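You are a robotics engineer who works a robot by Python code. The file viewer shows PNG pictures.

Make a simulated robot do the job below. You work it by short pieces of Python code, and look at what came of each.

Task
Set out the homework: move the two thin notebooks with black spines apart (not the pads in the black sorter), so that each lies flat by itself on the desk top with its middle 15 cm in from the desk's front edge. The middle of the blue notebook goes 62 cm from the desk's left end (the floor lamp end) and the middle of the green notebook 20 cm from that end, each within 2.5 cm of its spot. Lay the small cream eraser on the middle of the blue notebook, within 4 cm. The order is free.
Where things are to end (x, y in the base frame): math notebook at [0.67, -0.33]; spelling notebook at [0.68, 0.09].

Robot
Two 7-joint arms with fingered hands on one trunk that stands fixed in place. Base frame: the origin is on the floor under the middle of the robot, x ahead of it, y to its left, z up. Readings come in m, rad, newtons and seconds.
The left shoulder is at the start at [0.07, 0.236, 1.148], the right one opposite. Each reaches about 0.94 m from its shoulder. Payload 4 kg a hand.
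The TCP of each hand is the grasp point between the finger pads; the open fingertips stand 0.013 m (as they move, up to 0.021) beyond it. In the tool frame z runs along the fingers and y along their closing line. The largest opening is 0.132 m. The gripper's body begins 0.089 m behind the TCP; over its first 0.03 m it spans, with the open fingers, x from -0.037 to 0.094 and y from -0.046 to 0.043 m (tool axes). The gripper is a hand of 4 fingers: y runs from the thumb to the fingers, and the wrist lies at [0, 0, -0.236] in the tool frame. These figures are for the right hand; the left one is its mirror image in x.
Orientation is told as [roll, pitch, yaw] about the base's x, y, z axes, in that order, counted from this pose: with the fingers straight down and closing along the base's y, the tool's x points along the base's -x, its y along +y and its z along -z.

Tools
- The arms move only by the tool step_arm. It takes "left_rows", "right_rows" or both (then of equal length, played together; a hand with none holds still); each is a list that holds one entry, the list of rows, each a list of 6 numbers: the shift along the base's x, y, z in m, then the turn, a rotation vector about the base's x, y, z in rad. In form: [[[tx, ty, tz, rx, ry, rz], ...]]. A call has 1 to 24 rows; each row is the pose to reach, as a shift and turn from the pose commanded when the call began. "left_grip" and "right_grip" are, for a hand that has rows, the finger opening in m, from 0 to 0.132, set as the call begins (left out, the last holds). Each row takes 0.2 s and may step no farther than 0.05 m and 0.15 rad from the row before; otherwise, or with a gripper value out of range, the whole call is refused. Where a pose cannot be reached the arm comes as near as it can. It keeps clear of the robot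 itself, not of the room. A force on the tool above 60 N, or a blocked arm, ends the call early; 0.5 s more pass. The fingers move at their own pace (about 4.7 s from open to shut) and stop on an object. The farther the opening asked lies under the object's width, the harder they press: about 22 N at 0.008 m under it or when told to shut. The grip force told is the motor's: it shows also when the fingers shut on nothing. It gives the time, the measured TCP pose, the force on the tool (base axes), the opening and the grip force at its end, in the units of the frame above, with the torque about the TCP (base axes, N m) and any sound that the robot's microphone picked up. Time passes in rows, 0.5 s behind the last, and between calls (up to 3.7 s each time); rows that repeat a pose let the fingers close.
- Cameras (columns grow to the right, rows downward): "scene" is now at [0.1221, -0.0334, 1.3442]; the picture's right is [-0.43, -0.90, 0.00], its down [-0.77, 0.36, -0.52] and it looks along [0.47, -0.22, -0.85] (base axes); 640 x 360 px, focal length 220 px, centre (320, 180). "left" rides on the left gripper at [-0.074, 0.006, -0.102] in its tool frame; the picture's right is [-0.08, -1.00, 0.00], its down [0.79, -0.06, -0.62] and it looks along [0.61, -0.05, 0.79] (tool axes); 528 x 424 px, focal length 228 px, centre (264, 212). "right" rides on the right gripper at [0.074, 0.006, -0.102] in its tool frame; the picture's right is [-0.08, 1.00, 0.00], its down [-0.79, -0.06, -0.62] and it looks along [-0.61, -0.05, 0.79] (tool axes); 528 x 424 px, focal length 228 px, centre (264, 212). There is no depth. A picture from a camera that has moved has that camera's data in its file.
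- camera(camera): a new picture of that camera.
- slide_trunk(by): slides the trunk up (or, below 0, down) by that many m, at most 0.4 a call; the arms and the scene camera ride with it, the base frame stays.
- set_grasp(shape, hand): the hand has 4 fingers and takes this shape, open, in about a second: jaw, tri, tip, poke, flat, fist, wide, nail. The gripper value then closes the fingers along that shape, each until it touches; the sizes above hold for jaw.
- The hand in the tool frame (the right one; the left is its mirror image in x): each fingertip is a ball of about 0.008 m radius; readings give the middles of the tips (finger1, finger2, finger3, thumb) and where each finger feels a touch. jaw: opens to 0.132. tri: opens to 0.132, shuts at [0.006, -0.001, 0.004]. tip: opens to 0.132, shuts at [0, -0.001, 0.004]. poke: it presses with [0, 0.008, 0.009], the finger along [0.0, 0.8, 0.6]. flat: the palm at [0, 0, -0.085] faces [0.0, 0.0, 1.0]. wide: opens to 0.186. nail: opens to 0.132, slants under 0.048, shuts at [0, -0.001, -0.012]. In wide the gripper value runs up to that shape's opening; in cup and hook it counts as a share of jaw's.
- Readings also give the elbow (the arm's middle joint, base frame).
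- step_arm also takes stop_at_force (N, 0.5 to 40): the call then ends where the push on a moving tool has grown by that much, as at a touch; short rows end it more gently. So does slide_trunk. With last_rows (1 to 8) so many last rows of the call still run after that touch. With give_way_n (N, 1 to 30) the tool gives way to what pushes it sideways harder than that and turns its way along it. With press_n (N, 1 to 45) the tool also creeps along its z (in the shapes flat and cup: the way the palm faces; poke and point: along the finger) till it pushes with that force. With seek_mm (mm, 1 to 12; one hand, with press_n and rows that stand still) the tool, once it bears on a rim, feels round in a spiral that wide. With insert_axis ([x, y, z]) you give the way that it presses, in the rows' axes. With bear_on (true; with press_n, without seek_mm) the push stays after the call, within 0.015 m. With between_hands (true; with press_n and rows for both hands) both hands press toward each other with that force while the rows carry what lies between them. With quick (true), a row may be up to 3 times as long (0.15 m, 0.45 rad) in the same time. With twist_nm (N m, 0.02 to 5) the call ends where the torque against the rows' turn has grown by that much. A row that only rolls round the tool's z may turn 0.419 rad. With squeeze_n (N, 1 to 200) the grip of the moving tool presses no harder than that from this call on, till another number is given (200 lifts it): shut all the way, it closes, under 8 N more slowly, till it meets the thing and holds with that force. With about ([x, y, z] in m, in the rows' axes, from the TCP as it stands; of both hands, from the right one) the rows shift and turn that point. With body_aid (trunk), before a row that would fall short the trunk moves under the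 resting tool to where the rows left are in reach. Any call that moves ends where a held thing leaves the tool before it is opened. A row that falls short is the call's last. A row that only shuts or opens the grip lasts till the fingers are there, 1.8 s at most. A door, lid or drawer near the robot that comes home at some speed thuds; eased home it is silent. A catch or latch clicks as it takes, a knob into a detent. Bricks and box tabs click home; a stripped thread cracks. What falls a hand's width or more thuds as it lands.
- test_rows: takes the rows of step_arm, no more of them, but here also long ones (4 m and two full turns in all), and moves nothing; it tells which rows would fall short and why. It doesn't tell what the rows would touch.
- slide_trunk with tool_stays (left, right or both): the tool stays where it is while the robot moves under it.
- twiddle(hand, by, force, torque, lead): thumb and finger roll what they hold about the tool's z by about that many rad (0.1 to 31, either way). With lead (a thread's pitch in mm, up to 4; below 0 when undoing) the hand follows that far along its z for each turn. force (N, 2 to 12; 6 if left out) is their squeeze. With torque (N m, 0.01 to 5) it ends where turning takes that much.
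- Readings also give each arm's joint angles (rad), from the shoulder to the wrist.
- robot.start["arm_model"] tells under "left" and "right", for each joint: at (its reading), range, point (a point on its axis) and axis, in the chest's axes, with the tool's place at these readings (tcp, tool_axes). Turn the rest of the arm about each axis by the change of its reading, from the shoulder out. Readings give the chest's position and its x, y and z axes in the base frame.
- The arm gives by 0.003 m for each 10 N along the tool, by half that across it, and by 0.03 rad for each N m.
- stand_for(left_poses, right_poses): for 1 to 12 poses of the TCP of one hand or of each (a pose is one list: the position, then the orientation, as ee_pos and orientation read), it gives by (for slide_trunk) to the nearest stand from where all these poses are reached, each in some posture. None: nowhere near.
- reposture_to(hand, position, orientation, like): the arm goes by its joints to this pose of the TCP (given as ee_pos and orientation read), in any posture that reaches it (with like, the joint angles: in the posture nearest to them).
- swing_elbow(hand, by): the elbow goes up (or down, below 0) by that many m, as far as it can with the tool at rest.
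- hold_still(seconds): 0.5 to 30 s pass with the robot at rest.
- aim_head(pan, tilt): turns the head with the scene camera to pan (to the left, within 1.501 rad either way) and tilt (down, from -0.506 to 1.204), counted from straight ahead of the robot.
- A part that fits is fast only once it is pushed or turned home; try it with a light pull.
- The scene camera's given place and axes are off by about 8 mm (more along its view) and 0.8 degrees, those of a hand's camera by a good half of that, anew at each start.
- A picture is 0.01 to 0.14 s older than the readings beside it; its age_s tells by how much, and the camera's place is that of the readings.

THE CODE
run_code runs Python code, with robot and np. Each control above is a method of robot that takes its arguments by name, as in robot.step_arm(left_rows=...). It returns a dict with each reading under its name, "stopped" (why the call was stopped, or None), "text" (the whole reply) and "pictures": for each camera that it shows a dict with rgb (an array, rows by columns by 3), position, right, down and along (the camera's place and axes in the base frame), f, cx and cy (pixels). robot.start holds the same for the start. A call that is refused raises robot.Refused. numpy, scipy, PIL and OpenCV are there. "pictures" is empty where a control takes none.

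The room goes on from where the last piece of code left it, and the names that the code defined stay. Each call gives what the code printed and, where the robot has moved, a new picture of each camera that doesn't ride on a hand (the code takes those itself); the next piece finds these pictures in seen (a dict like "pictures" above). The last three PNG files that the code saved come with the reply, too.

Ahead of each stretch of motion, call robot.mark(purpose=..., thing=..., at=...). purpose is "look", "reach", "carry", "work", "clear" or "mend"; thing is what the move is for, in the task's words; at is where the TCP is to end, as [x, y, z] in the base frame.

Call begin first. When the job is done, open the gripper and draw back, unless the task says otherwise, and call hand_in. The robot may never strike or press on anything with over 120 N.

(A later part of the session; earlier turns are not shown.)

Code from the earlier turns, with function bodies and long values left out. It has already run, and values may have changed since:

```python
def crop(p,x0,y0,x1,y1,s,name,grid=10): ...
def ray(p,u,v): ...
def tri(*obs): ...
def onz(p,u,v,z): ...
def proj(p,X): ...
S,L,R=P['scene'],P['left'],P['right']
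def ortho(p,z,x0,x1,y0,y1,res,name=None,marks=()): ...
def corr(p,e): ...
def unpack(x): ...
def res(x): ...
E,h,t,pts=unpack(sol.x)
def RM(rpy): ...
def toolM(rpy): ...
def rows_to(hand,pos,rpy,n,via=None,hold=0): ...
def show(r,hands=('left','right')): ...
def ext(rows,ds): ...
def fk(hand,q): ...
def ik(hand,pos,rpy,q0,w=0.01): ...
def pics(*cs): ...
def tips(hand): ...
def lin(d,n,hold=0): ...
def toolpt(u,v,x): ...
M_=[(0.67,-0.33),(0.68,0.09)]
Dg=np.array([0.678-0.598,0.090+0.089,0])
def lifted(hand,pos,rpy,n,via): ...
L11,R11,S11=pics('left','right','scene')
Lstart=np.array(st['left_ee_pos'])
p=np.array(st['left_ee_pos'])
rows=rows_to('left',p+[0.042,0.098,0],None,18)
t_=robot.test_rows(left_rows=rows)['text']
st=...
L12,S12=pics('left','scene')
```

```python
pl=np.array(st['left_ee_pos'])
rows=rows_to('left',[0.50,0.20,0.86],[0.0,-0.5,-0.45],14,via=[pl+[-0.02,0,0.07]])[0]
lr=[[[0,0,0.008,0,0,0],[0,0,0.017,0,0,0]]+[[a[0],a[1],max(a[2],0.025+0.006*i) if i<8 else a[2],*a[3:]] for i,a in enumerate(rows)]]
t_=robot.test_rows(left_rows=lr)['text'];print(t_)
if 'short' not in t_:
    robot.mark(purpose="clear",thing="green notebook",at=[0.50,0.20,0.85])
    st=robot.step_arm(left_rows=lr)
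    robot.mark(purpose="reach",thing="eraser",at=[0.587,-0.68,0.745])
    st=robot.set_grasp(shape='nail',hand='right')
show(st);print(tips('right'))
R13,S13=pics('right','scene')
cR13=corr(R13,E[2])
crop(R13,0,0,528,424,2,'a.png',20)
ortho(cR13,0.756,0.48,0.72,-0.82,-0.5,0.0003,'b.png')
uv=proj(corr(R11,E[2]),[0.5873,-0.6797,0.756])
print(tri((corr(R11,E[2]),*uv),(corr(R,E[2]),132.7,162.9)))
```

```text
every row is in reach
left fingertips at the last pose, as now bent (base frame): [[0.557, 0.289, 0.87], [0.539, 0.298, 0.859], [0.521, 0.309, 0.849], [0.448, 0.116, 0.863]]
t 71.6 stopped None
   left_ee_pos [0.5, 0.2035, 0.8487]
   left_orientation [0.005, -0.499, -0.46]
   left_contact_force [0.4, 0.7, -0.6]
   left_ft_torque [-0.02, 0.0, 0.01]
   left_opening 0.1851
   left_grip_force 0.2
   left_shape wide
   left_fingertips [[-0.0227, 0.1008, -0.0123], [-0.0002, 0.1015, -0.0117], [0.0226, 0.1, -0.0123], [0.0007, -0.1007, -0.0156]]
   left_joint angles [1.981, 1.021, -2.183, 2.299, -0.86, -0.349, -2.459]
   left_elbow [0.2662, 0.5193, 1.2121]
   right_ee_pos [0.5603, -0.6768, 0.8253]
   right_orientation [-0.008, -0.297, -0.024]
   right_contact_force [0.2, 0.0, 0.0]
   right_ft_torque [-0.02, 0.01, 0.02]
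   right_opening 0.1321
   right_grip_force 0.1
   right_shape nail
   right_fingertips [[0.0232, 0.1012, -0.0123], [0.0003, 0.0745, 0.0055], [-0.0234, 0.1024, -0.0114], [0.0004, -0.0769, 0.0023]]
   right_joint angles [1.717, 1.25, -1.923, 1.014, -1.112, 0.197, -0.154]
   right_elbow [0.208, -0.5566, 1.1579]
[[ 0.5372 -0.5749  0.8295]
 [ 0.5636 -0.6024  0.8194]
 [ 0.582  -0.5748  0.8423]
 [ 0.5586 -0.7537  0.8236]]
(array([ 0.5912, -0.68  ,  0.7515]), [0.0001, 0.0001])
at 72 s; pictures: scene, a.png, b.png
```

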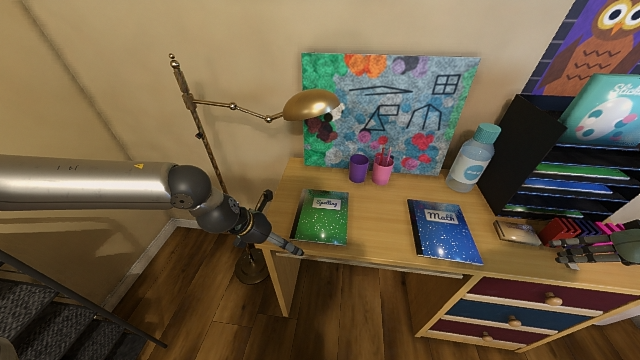

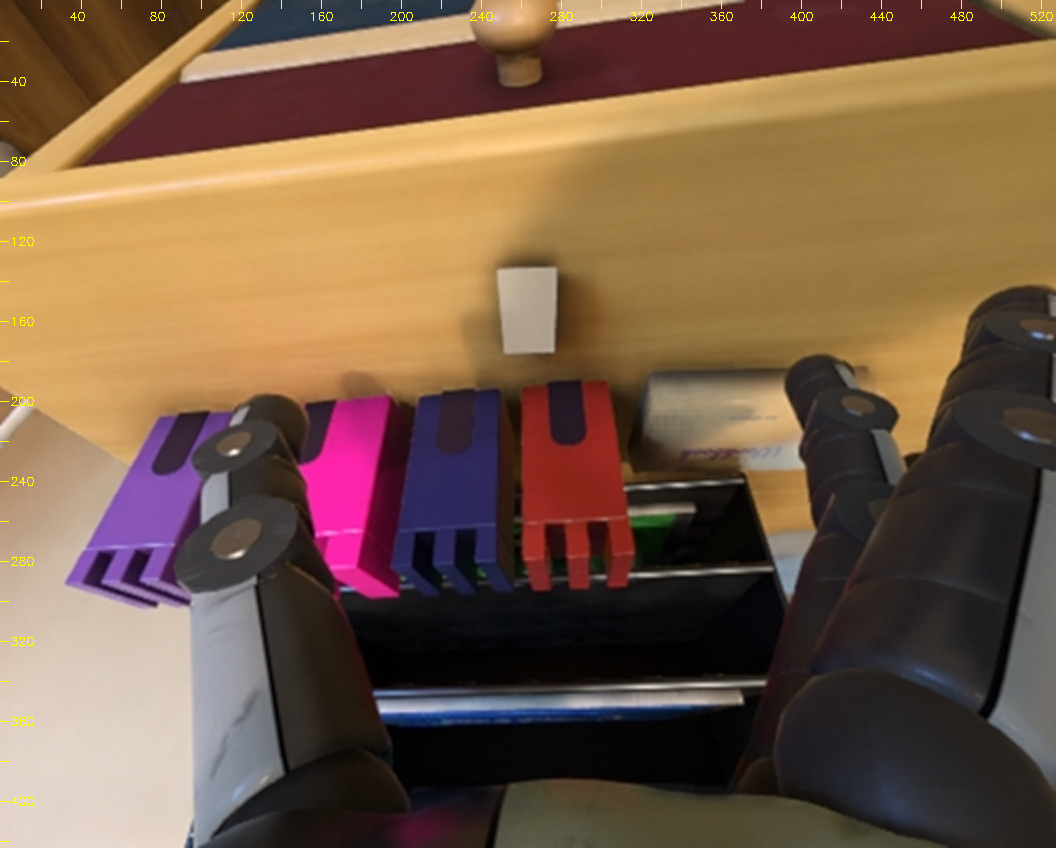

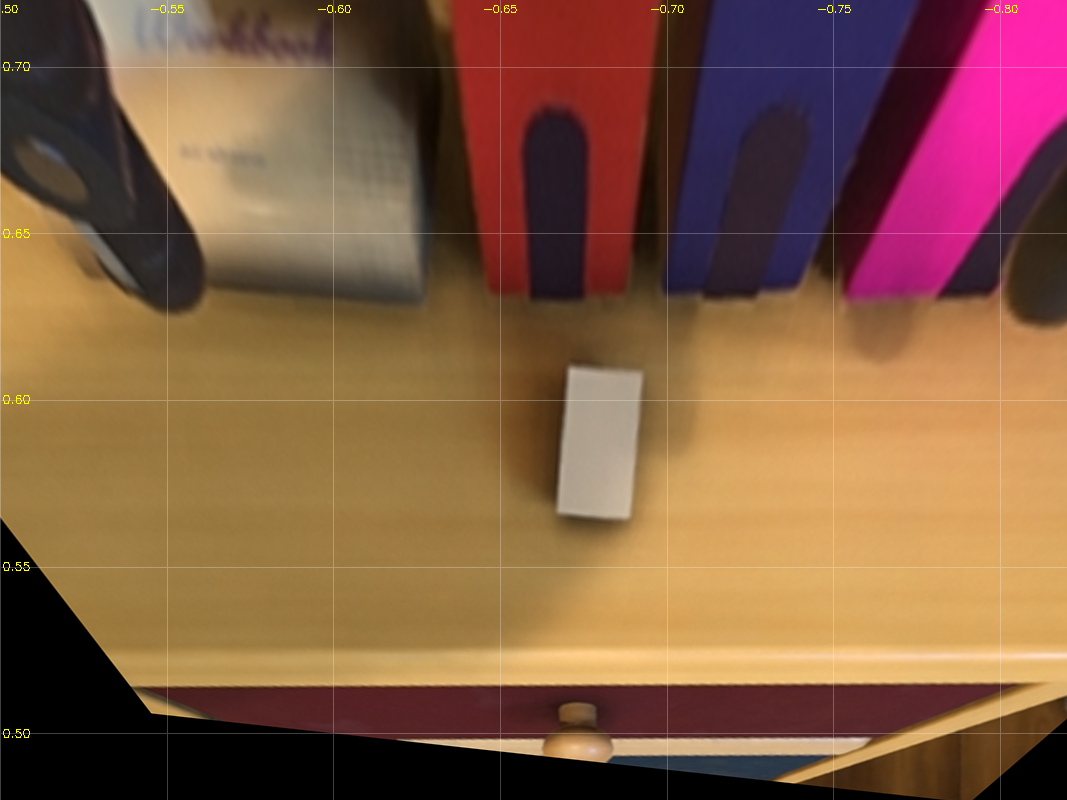

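```python
Erpy=[0.04,-0.26,-0.08]
rr=rows_to('right',[0.587,-0.679,0.772],Erpy,16,via=[[0.58,-0.679,0.805]])
t_=robot.test_rows(right_rows=ext(rr,[(0,0,-0.025)]))['text'];print(t_)
if 'short' not in t_:
    st=robot.step_arm(right_rows=rr,right_grip=0.035)
show(st,['right']);print(tips('right'))
R14,=pics('right')
cR14=corr(R14,E[2])
crop(R14,150,100,400,300,4,'a.png',10)
ortho(cR14,0.754,0.52,0.68,-0.78,-0.56,0.0002,'b.png',tips('right'))
```

```text
every row is in reach
right fingertips at the last pose, as now bent (base frame): [[0.569, -0.577, 0.756], [0.594, -0.605, 0.745], [0.613, -0.58, 0.767], [0.582, -0.757, 0.741]]
t 75.0 stopped None
   right_ee_pos [0.5874, -0.6794, 0.7715]
   right_orientation [0.037, -0.263, -0.074]
   right_contact_force [0.3, -0.2, -0.7]
   right_ft_torque [0.01, -0.02, 0.0]
   right_opening 0.0351
   right_grip_force 0.1
   right_shape nail
   right_fingertips [[0.0224, 0.1026, -0.013], [0.0005, 0.0248, -0.0105], [-0.0234, 0.1029, -0.013], [-0.0004, -0.027, -0.0122]]
   right_joint angles [1.534, 1.045, -1.943, 0.684, -1.023, 0.384, -0.154]
   right_elbow [0.2703, -0.5217, 1.1294]
   right joints allow a turn about the tool's z of [3.84, -3.142]
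[[ 0.569  -0.5757  0.7819]
 [ 0.5858 -0.6548  0.7824]
 [ 0.6131 -0.5787  0.7938]
 [ 0.5829 -0.7066  0.7824]]
at 75 s; pictures: scene, a.png, b.png
```

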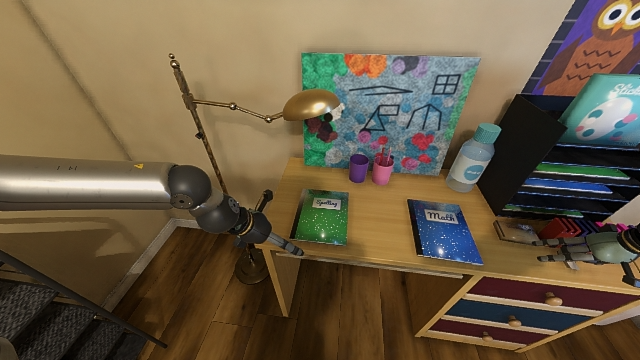

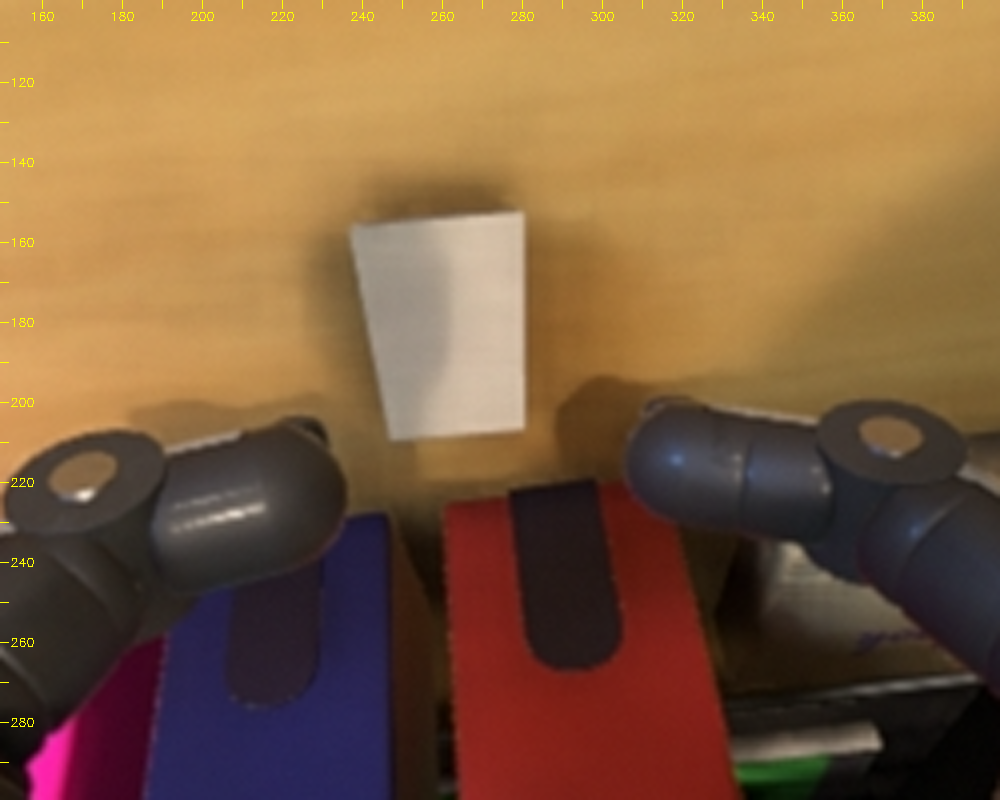

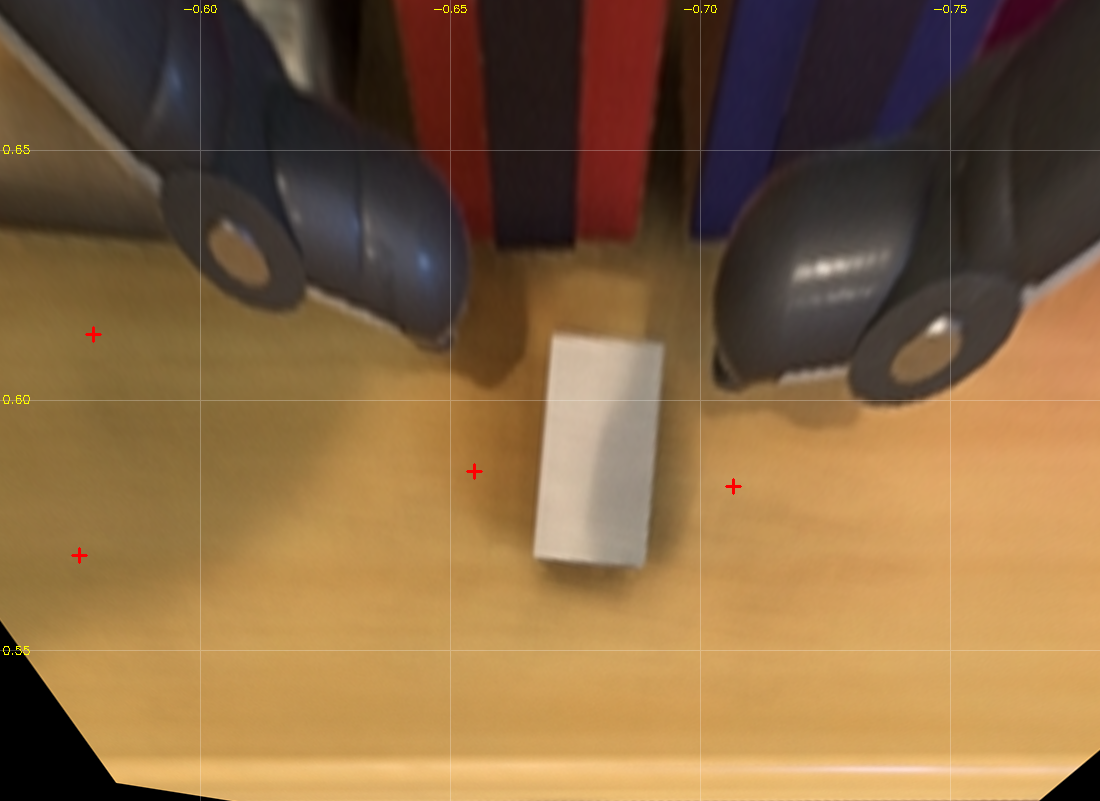

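```python
rows=[[[0.004*min(1,i/5),0.001*min(1,i/5),-0.034*i/10,0.008*min(1,i/5),0,0] for i in range(1,11)]]
st=robot.step_arm(right_rows=rows,stop_at_force=2.5)
show(st,['right']);print(tips('right'))
if st['stopped'] and tips('right')[1,2]<0.758:
    st=robot.step_arm(right_rows=lin([0,0,0],6),right_grip=0.0,squeeze_n=6,press_n=2)
    show(st,['right']);print(tips('right'))
R15,=pics('right')
crop(R15,150,100,400,300,4,'a.png',10)
```

```text
t 77.5 stopped stopped in row 10 (right hand): the force on the tool changed by as much as was asked; the commanded pose now lies on the row's line, as far along as the tool got
   right_ee_pos [0.591, -0.6796, 0.7446]
   right_orientation [0.046, -0.26, -0.078]
   right_contact_force [1.6, 0.1, 0.1]
   right_ft_torque [-0.06, -0.02, -0.03]
   right_opening 0.0351
   right_grip_force 0.1
   right_shape nail
   right_fingertips [[0.0224, 0.1026, -0.013], [0.0005, 0.0248, -0.0105], [-0.0234, 0.1029, -0.013], [0.0002, -0.0271, -0.0132]]
   right_touch [None, None, None, [0.0063, -0.0235, -0.0045]]
   right_joint angles [1.452, 0.979, -1.95, 0.572, -0.969, 0.454, -0.154]
   right_elbow [0.2832, -0.5063, 1.11]
   right joints allow a turn about the tool's z of [3.491, -3.142]
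[[ 0.5728 -0.576   0.756 ]
 [ 0.5894 -0.6551  0.7557]
 [ 0.617  -0.5791  0.7677]
 [ 0.5856 -0.7069  0.7561]]
t 80.4 stopped None
   right_ee_pos [0.5901, -0.6768, 0.7461]
   right_orientation [0.059, -0.26, -0.082]
   right_contact_force [0.7, 1.7, 3.5]
   right_mean force [-0.35, 1.04, 3.46]
   right_ft_torque [0.35, 0.04, -0.01]
   right_opening 0.017
   right_grip_force 6.3
   right_shape nail
   right_fingertips [[0.0229, 0.096, -0.0059], [0.0002, 0.0146, -0.011], [-0.0228, 0.0789, 0.0039], [-0.0001, -0.0208, -0.0134]]
   right_touch [[0.0244, 0.0944, 0.0001], [0.0006, 0.0088, -0.0113], None, [0.0001, -0.0134, -0.0122]]
   right_joint angles [1.454, 0.976, -1.951, 0.565, -0.976, 0.471, -0.155]
   right_elbow [0.2858, -0.5065, 1.1127]
   right joints allow a turn about the tool's z of [3.491, -3.142]
[[ 0.5729 -0.5796  0.7514]
 [ 0.588  -0.6627  0.7575]
 [ 0.6183 -0.5999  0.7527]
 [ 0.5853 -0.698   0.7579]]
at 80 s; pictures: scene, a.png
```

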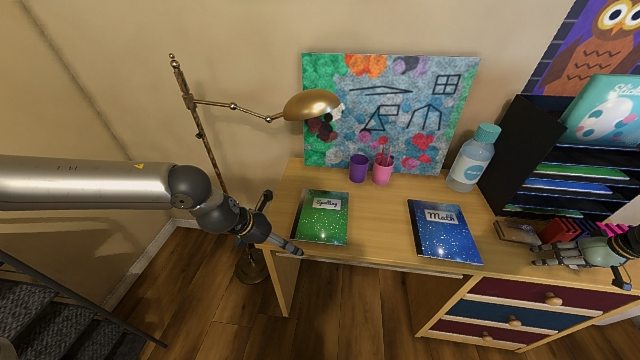

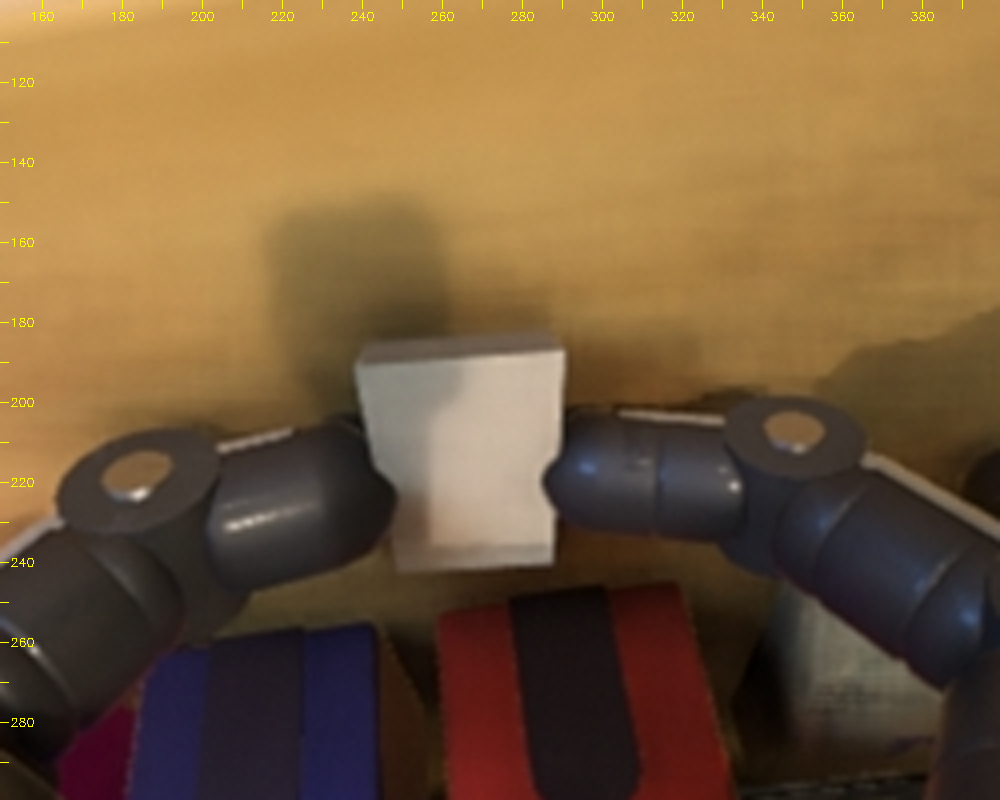

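```python
robot.mark(purpose="carry",thing="eraser",at=[0.674,-0.324,0.756])
Gp=np.array(st['right_ee_pos']);Gr=list(st['right_orientation'])
st=robot.step_arm(right_rows=lin([0,0,0.032],5))
show(st,['right']);print(tips('right'))
R16,=pics('right')
crop(R16,100,60,528,340,2,'a.png',20)
```

```text
t 81.8 stopped None
   right_ee_pos [0.5909, -0.6789, 0.7761]
   right_orientation [0.046, -0.263, -0.079]
   right_contact_force [0.5, -0.1, -0.4]
   right_ft_torque [-0.04, -0.03, -0.03]
   right_opening 0.0151
   right_grip_force 5.9
   right_shape nail
   right_fingertips [[0.0229, 0.0826, 0.0016], [-0.0004, 0.014, -0.0098], [-0.0231, 0.078, 0.004], [0.0001, -0.0196, -0.0132]]
   right_touch [None, [0.0008, 0.0098, -0.0036], None, [-0.0011, -0.0127, -0.0055]]
   right_joint angles [1.534, 1.012, -1.946, 0.625, -1.044, 0.417, -0.175]
   right_elbow [0.2788, -0.5143, 1.1288]
   right joints allow a turn about the tool's z of [3.491, -3.142]
[[ 0.5748 -0.5948  0.7723]
 [ 0.5896 -0.6652  0.7863]
 [ 0.6194 -0.6028  0.7817]
 [ 0.586  -0.6988  0.7879]]
at 82 s; pictures: scene, a.png
```

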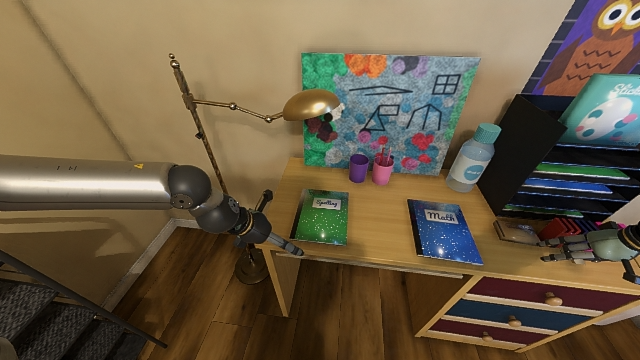

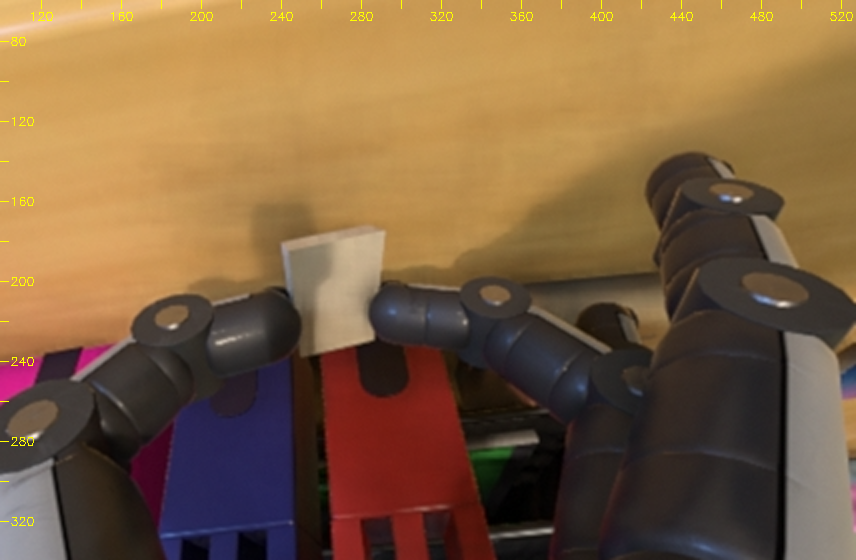

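```python
rr=rows_to('right',[0.675,-0.325,0.773],[0.17,-0.26,-0.06],22,via=[[0.585,-0.55,0.795],[0.61,-0.38,0.80]])
t_=robot.test_rows(right_rows=rr)['text'];print(t_)
if 'short' not in t_:
    st=robot.step_arm(right_rows=rr)
show(st,['right']);print(tips('right'))
R17,S17=pics('right','scene')
crop(R17,0,0,528,424,2,'a.png',20)
ortho(corr(R17,E[2]),0.7535,0.48,0.88,-0.55,-0.1,0.0005,'b.png',tips('right'))
```

```text
every row is in reach
right fingertips at the last pose, as now bent (base frame): [[0.655, -0.242, 0.779], [0.673, -0.313, 0.785], [0.7, -0.249, 0.788], [0.671, -0.347, 0.782]]
t 87.2 stopped None
   right_ee_pos [0.6748, -0.3258, 0.7745]
   right_orientation [0.173, -0.254, -0.067]
   right_contact_force [-0.2, 0.1, -0.6]
   right_ft_torque [-0.01, -0.01, 0.01]
   right_opening 0.0145
   right_grip_force 5.4
   right_shape nail
   right_fingertips [[0.023, 0.0769, 0.0038], [-0.0003, 0.0138, -0.011], [-0.0231, 0.078, 0.004], [-0.0006, -0.0195, -0.0115]]
   right_touch [None, [0.001, 0.0094, -0.0047], None, [0.0002, -0.0128, -0.0063]]
   right_joint angles [1.508, 0.815, -1.74, 1.285, -1.044, 0.035, 0.527]
   right_elbow [0.3316, -0.4648, 1.1277]
   right joints allow a turn about the tool's z of [2.618, -3.84]
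[[ 0.6553 -0.2479  0.7779]
 [ 0.6726 -0.3139  0.7874]
 [ 0.6999 -0.2498  0.7895]
 [ 0.672  -0.3468  0.7824]]
at 87 s; pictures: scene, a.png, b.png
```

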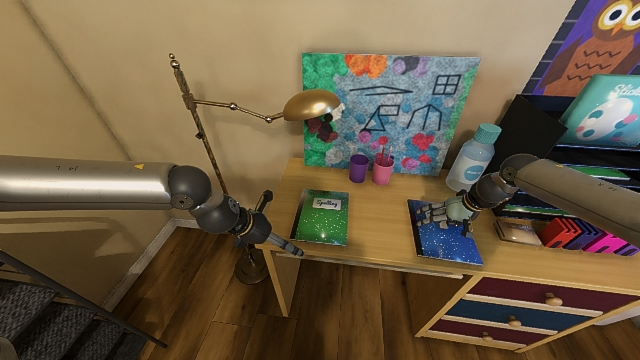

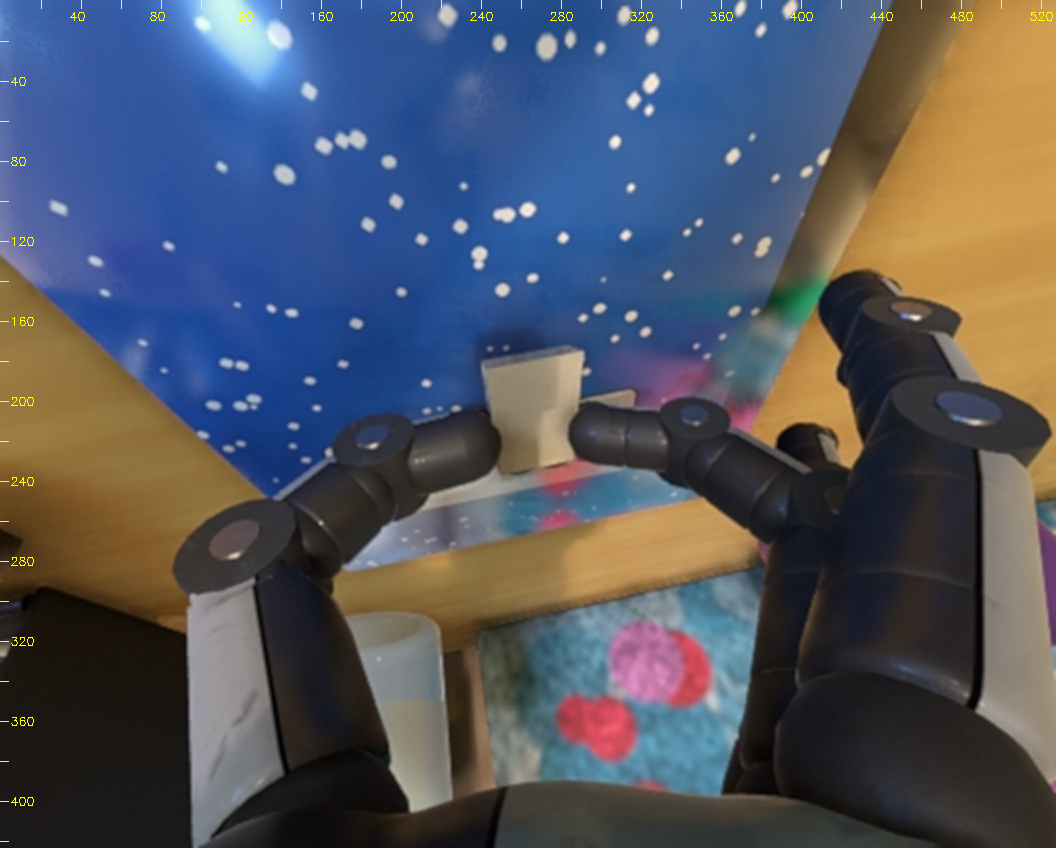

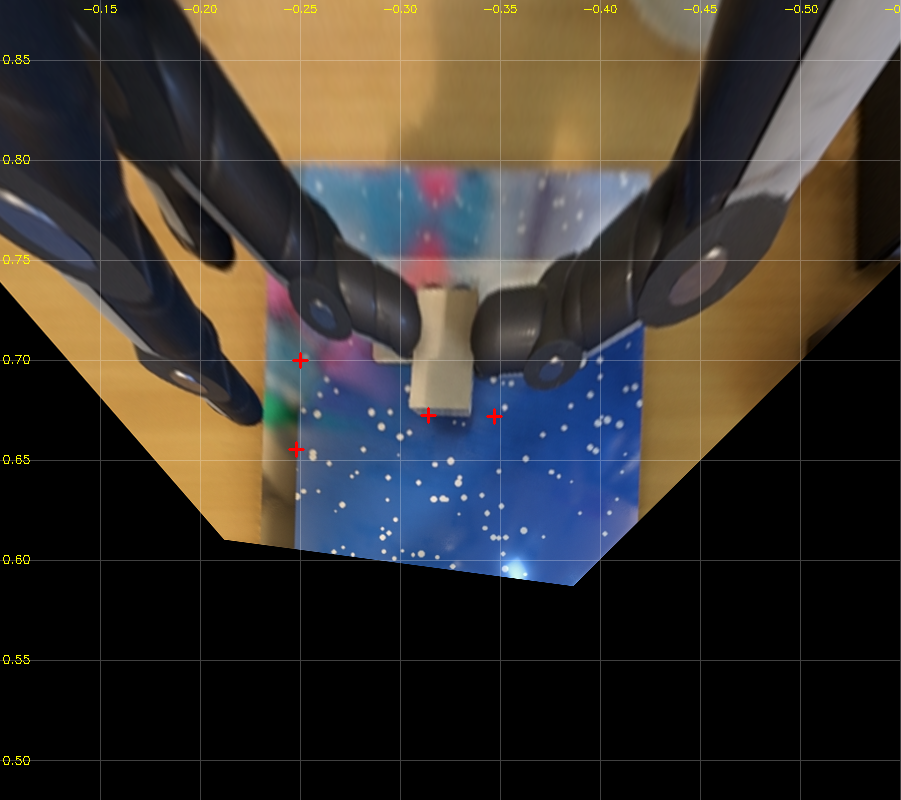

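```python
st=robot.step_arm(right_rows=lin([0,0.002,-0.02],10),stop_at_force=1.8)
show(st,['right']);print(tips('right'))
if st['right_ee_pos'][2]<0.764:
    robot.mark(purpose="clear",thing="eraser",at=[0.52,-0.36,0.89])
    st=robot.step_arm(right_rows=lin([0,0,0],1),right_grip=0.038,squeeze_n=200)
    show(st,['right']);print(tips('right'))
R18,=pics('right')
crop(R18,100,60,528,340,2,'a.png',20)
```

```text
t 89.5 stopped stopped in row 9 (right hand): the force on the tool changed by as much as was asked; the commanded pose now lies on the row's line, as far along as the tool got
   right_ee_pos [0.6767, -0.3237, 0.7592]
   right_orientation [0.173, -0.254, -0.067]
   right_contact_force [-0.1, -0.2, -1.3]
   right_ft_torque [0.02, 0.0, 0.02]
   right_opening 0.0146
   right_grip_force 5.7
   right_shape nail
   right_fingertips [[0.023, 0.0769, 0.0038], [-0.0003, 0.0138, -0.011], [-0.0231, 0.078, 0.004], [-0.0006, -0.0195, -0.0115]]
   right_touch [None, [0.0016, 0.0089, -0.0046], None, [-0.0002, -0.0131, -0.0059]]
   right_joint angles [1.48, 0.803, -1.742, 1.264, -1.019, 0.03, 0.518]
   right_elbow [0.3303, -0.4609, 1.1221]
   right joints allow a turn about the tool's z of [2.793, -3.84]
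[[ 0.6572 -0.2458  0.7626]
 [ 0.6745 -0.3118  0.7721]
 [ 0.7018 -0.2477  0.7742]
 [ 0.6739 -0.3447  0.7671]]
t 91.2 stopped None
   right_ee_pos [0.6768, -0.3238, 0.7593]
   right_orientation [0.173, -0.254, -0.067]
   right_contact_force [-0.3, -0.4, 0.2]
   right_mean force [-0.07, -0.09, -0.08]
   right_ft_torque [-0.02, 0.01, 0.0]
   right_opening 0.0371
   right_grip_force 0.1
   right_shape nail
   right_fingertips [[0.0224, 0.1027, -0.0119], [0.0002, 0.027, -0.0104], [-0.0232, 0.1018, -0.0113], [0.0, -0.0287, -0.0118]]
   right_joint angles [1.48, 0.801, -1.742, 1.264, -1.019, 0.03, 0.518]
   right_elbow [0.3303, -0.4609, 1.1221]
   right joints allow a turn about the tool's z of [2.793, -3.84]
[[ 0.6544 -0.223   0.7821]
 [ 0.6745 -0.2988  0.7737]
 [ 0.6986 -0.2267  0.7929]
 [ 0.6731 -0.3539  0.7658]]
at 91 s; pictures: scene, a.png
```

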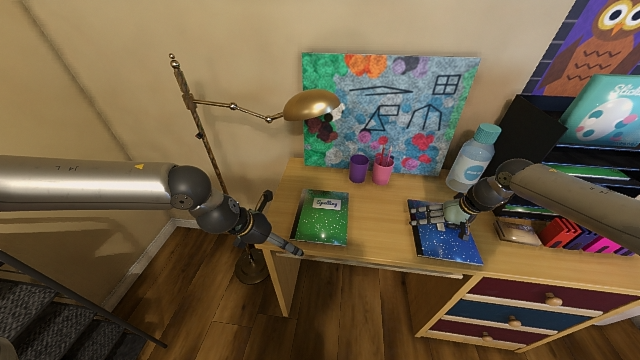

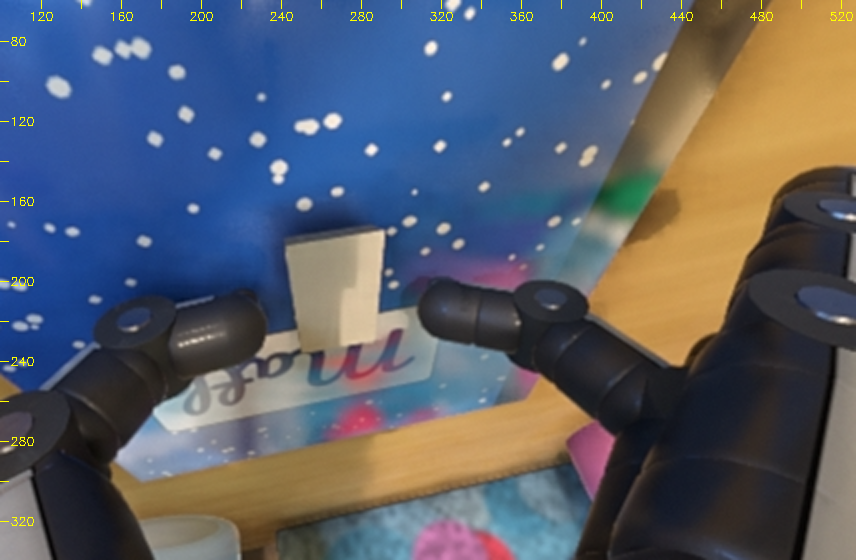

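```python
pr=np.array(st['right_ee_pos'])
rows=rows_to('right',[0.52,-0.42,0.90],[0.1,-0.2,-0.06],13,via=[pr+[-0.01,0,0.14]])[0]
rr=[[[0,0,0.016,0,0,0],[0,0,0.036,0,0,0]]+[[a[0],a[1],max(a[2],min(0.055+0.014*i,0.14)),*a[3:]] for i,a in enumerate(rows)]]
t_=robot.test_rows(right_rows=rr)['text'];print(t_)
if 'short' not in t_:
    robot.mark(purpose="clear",thing="eraser",at=[0.52,-0.42,0.90])
    st=robot.step_arm(right_rows=rr,right_grip=0.132)
show(st,['right'])
R19,S19,L19=pics('right','scene','left')
ortho(corr(S19,E[0]),0.7535,0.45,1.05,-0.8,0.35,0.0009,'a.png',M_)
ortho(corr(R19,E[2]),0.7535,0.48,0.88,-0.6,-0.1,0.0005,'b.png',M_)
ortho(corr(L19,E[1]),0.7535,0.45,0.88,-0.1,0.4,0.0005,'c.png',M_)
```

```text
every row is in reach
right fingertips at the last pose, as now bent (base frame): [[0.497, -0.317, 0.916], [0.517, -0.394, 0.913], [0.542, -0.321, 0.924], [0.515, -0.45, 0.908]]
t 94.7 stopped None
   right_ee_pos [0.5186, -0.4198, 0.9001]
   right_orientation [0.099, -0.201, -0.053]
   right_contact_force [-0.3, -0.7, -0.4]
   right_ft_torque [-0.03, -0.01, -0.02]
   right_opening 0.132
   right_grip_force 0.0
   right_shape nail
   right_fingertips [[0.0224, 0.1027, -0.0119], [-0.0003, 0.0743, 0.0047], [-0.0229, 0.1007, -0.0104], [0.0003, -0.0764, 0.004]]
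   right_joint angles [2.035, 1.274, -1.981, 1.847, -1.344, 0.101, 0.618]
   right_elbow [0.1909, -0.5574, 1.1997]
   right joints allow a turn about the tool's z of [2.269, -3.665]
at 95 s; pictures: scene, a.png, b.png, c.png
```

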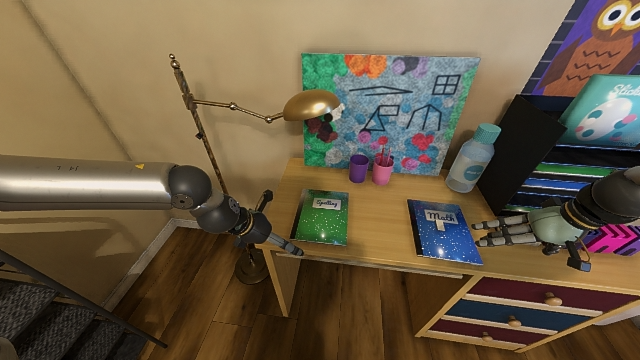

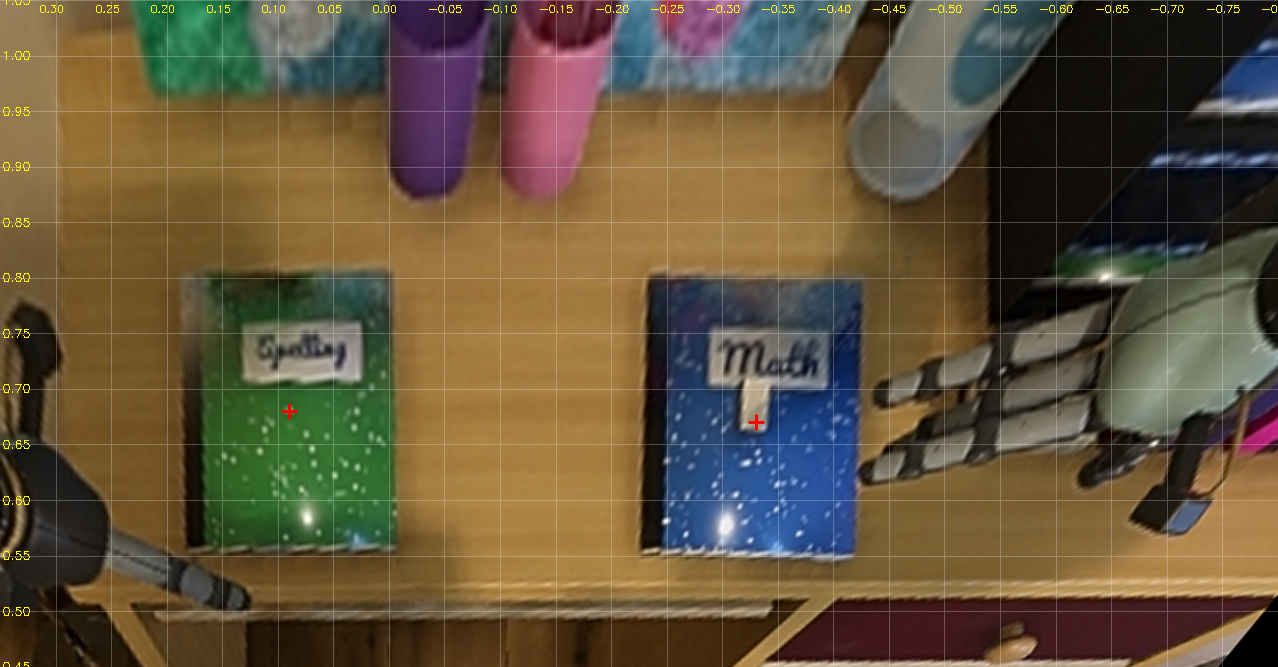

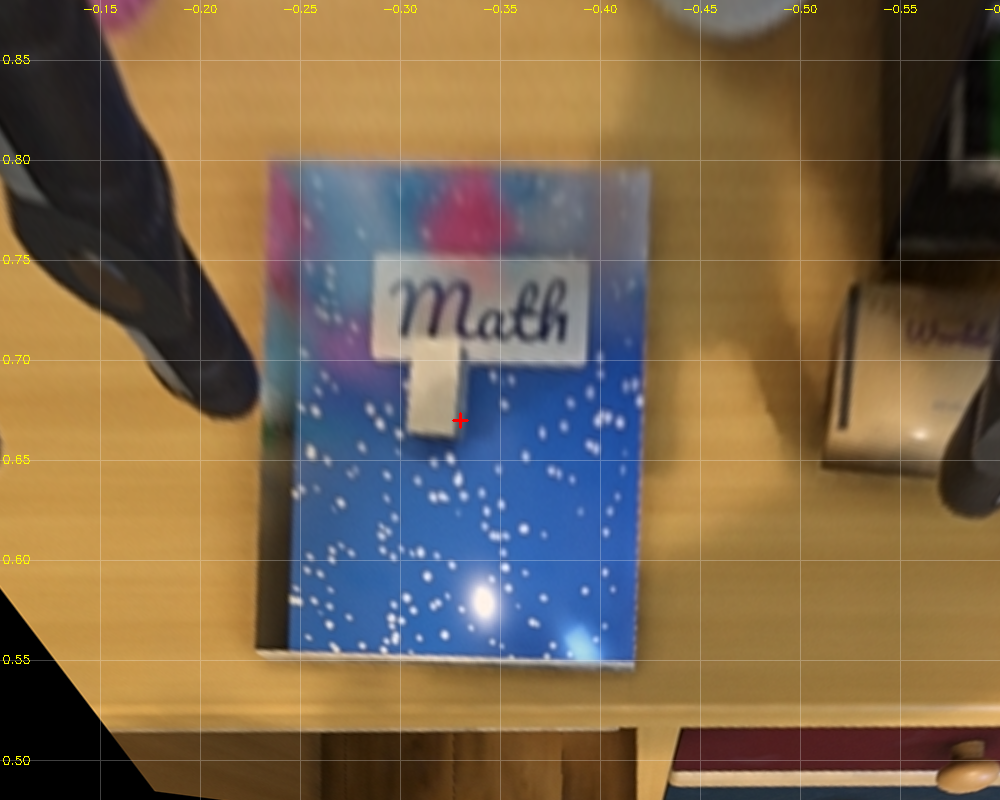

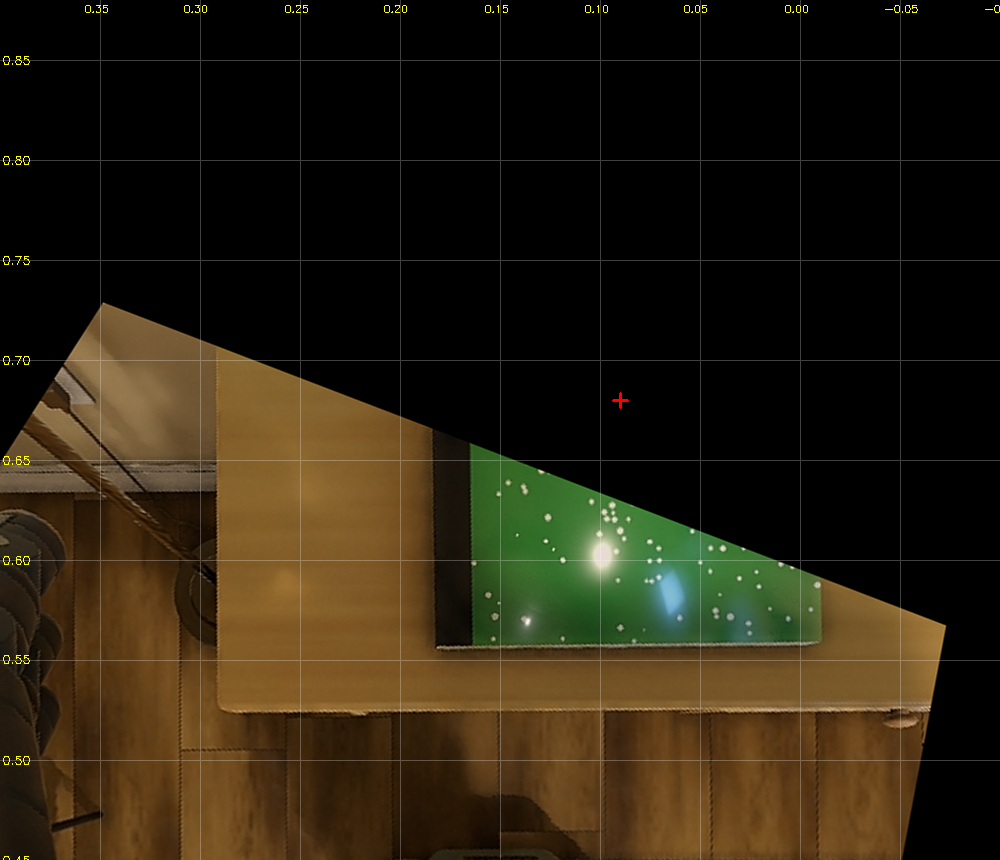

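Request:
hand_in()

```text
Handed in.
```

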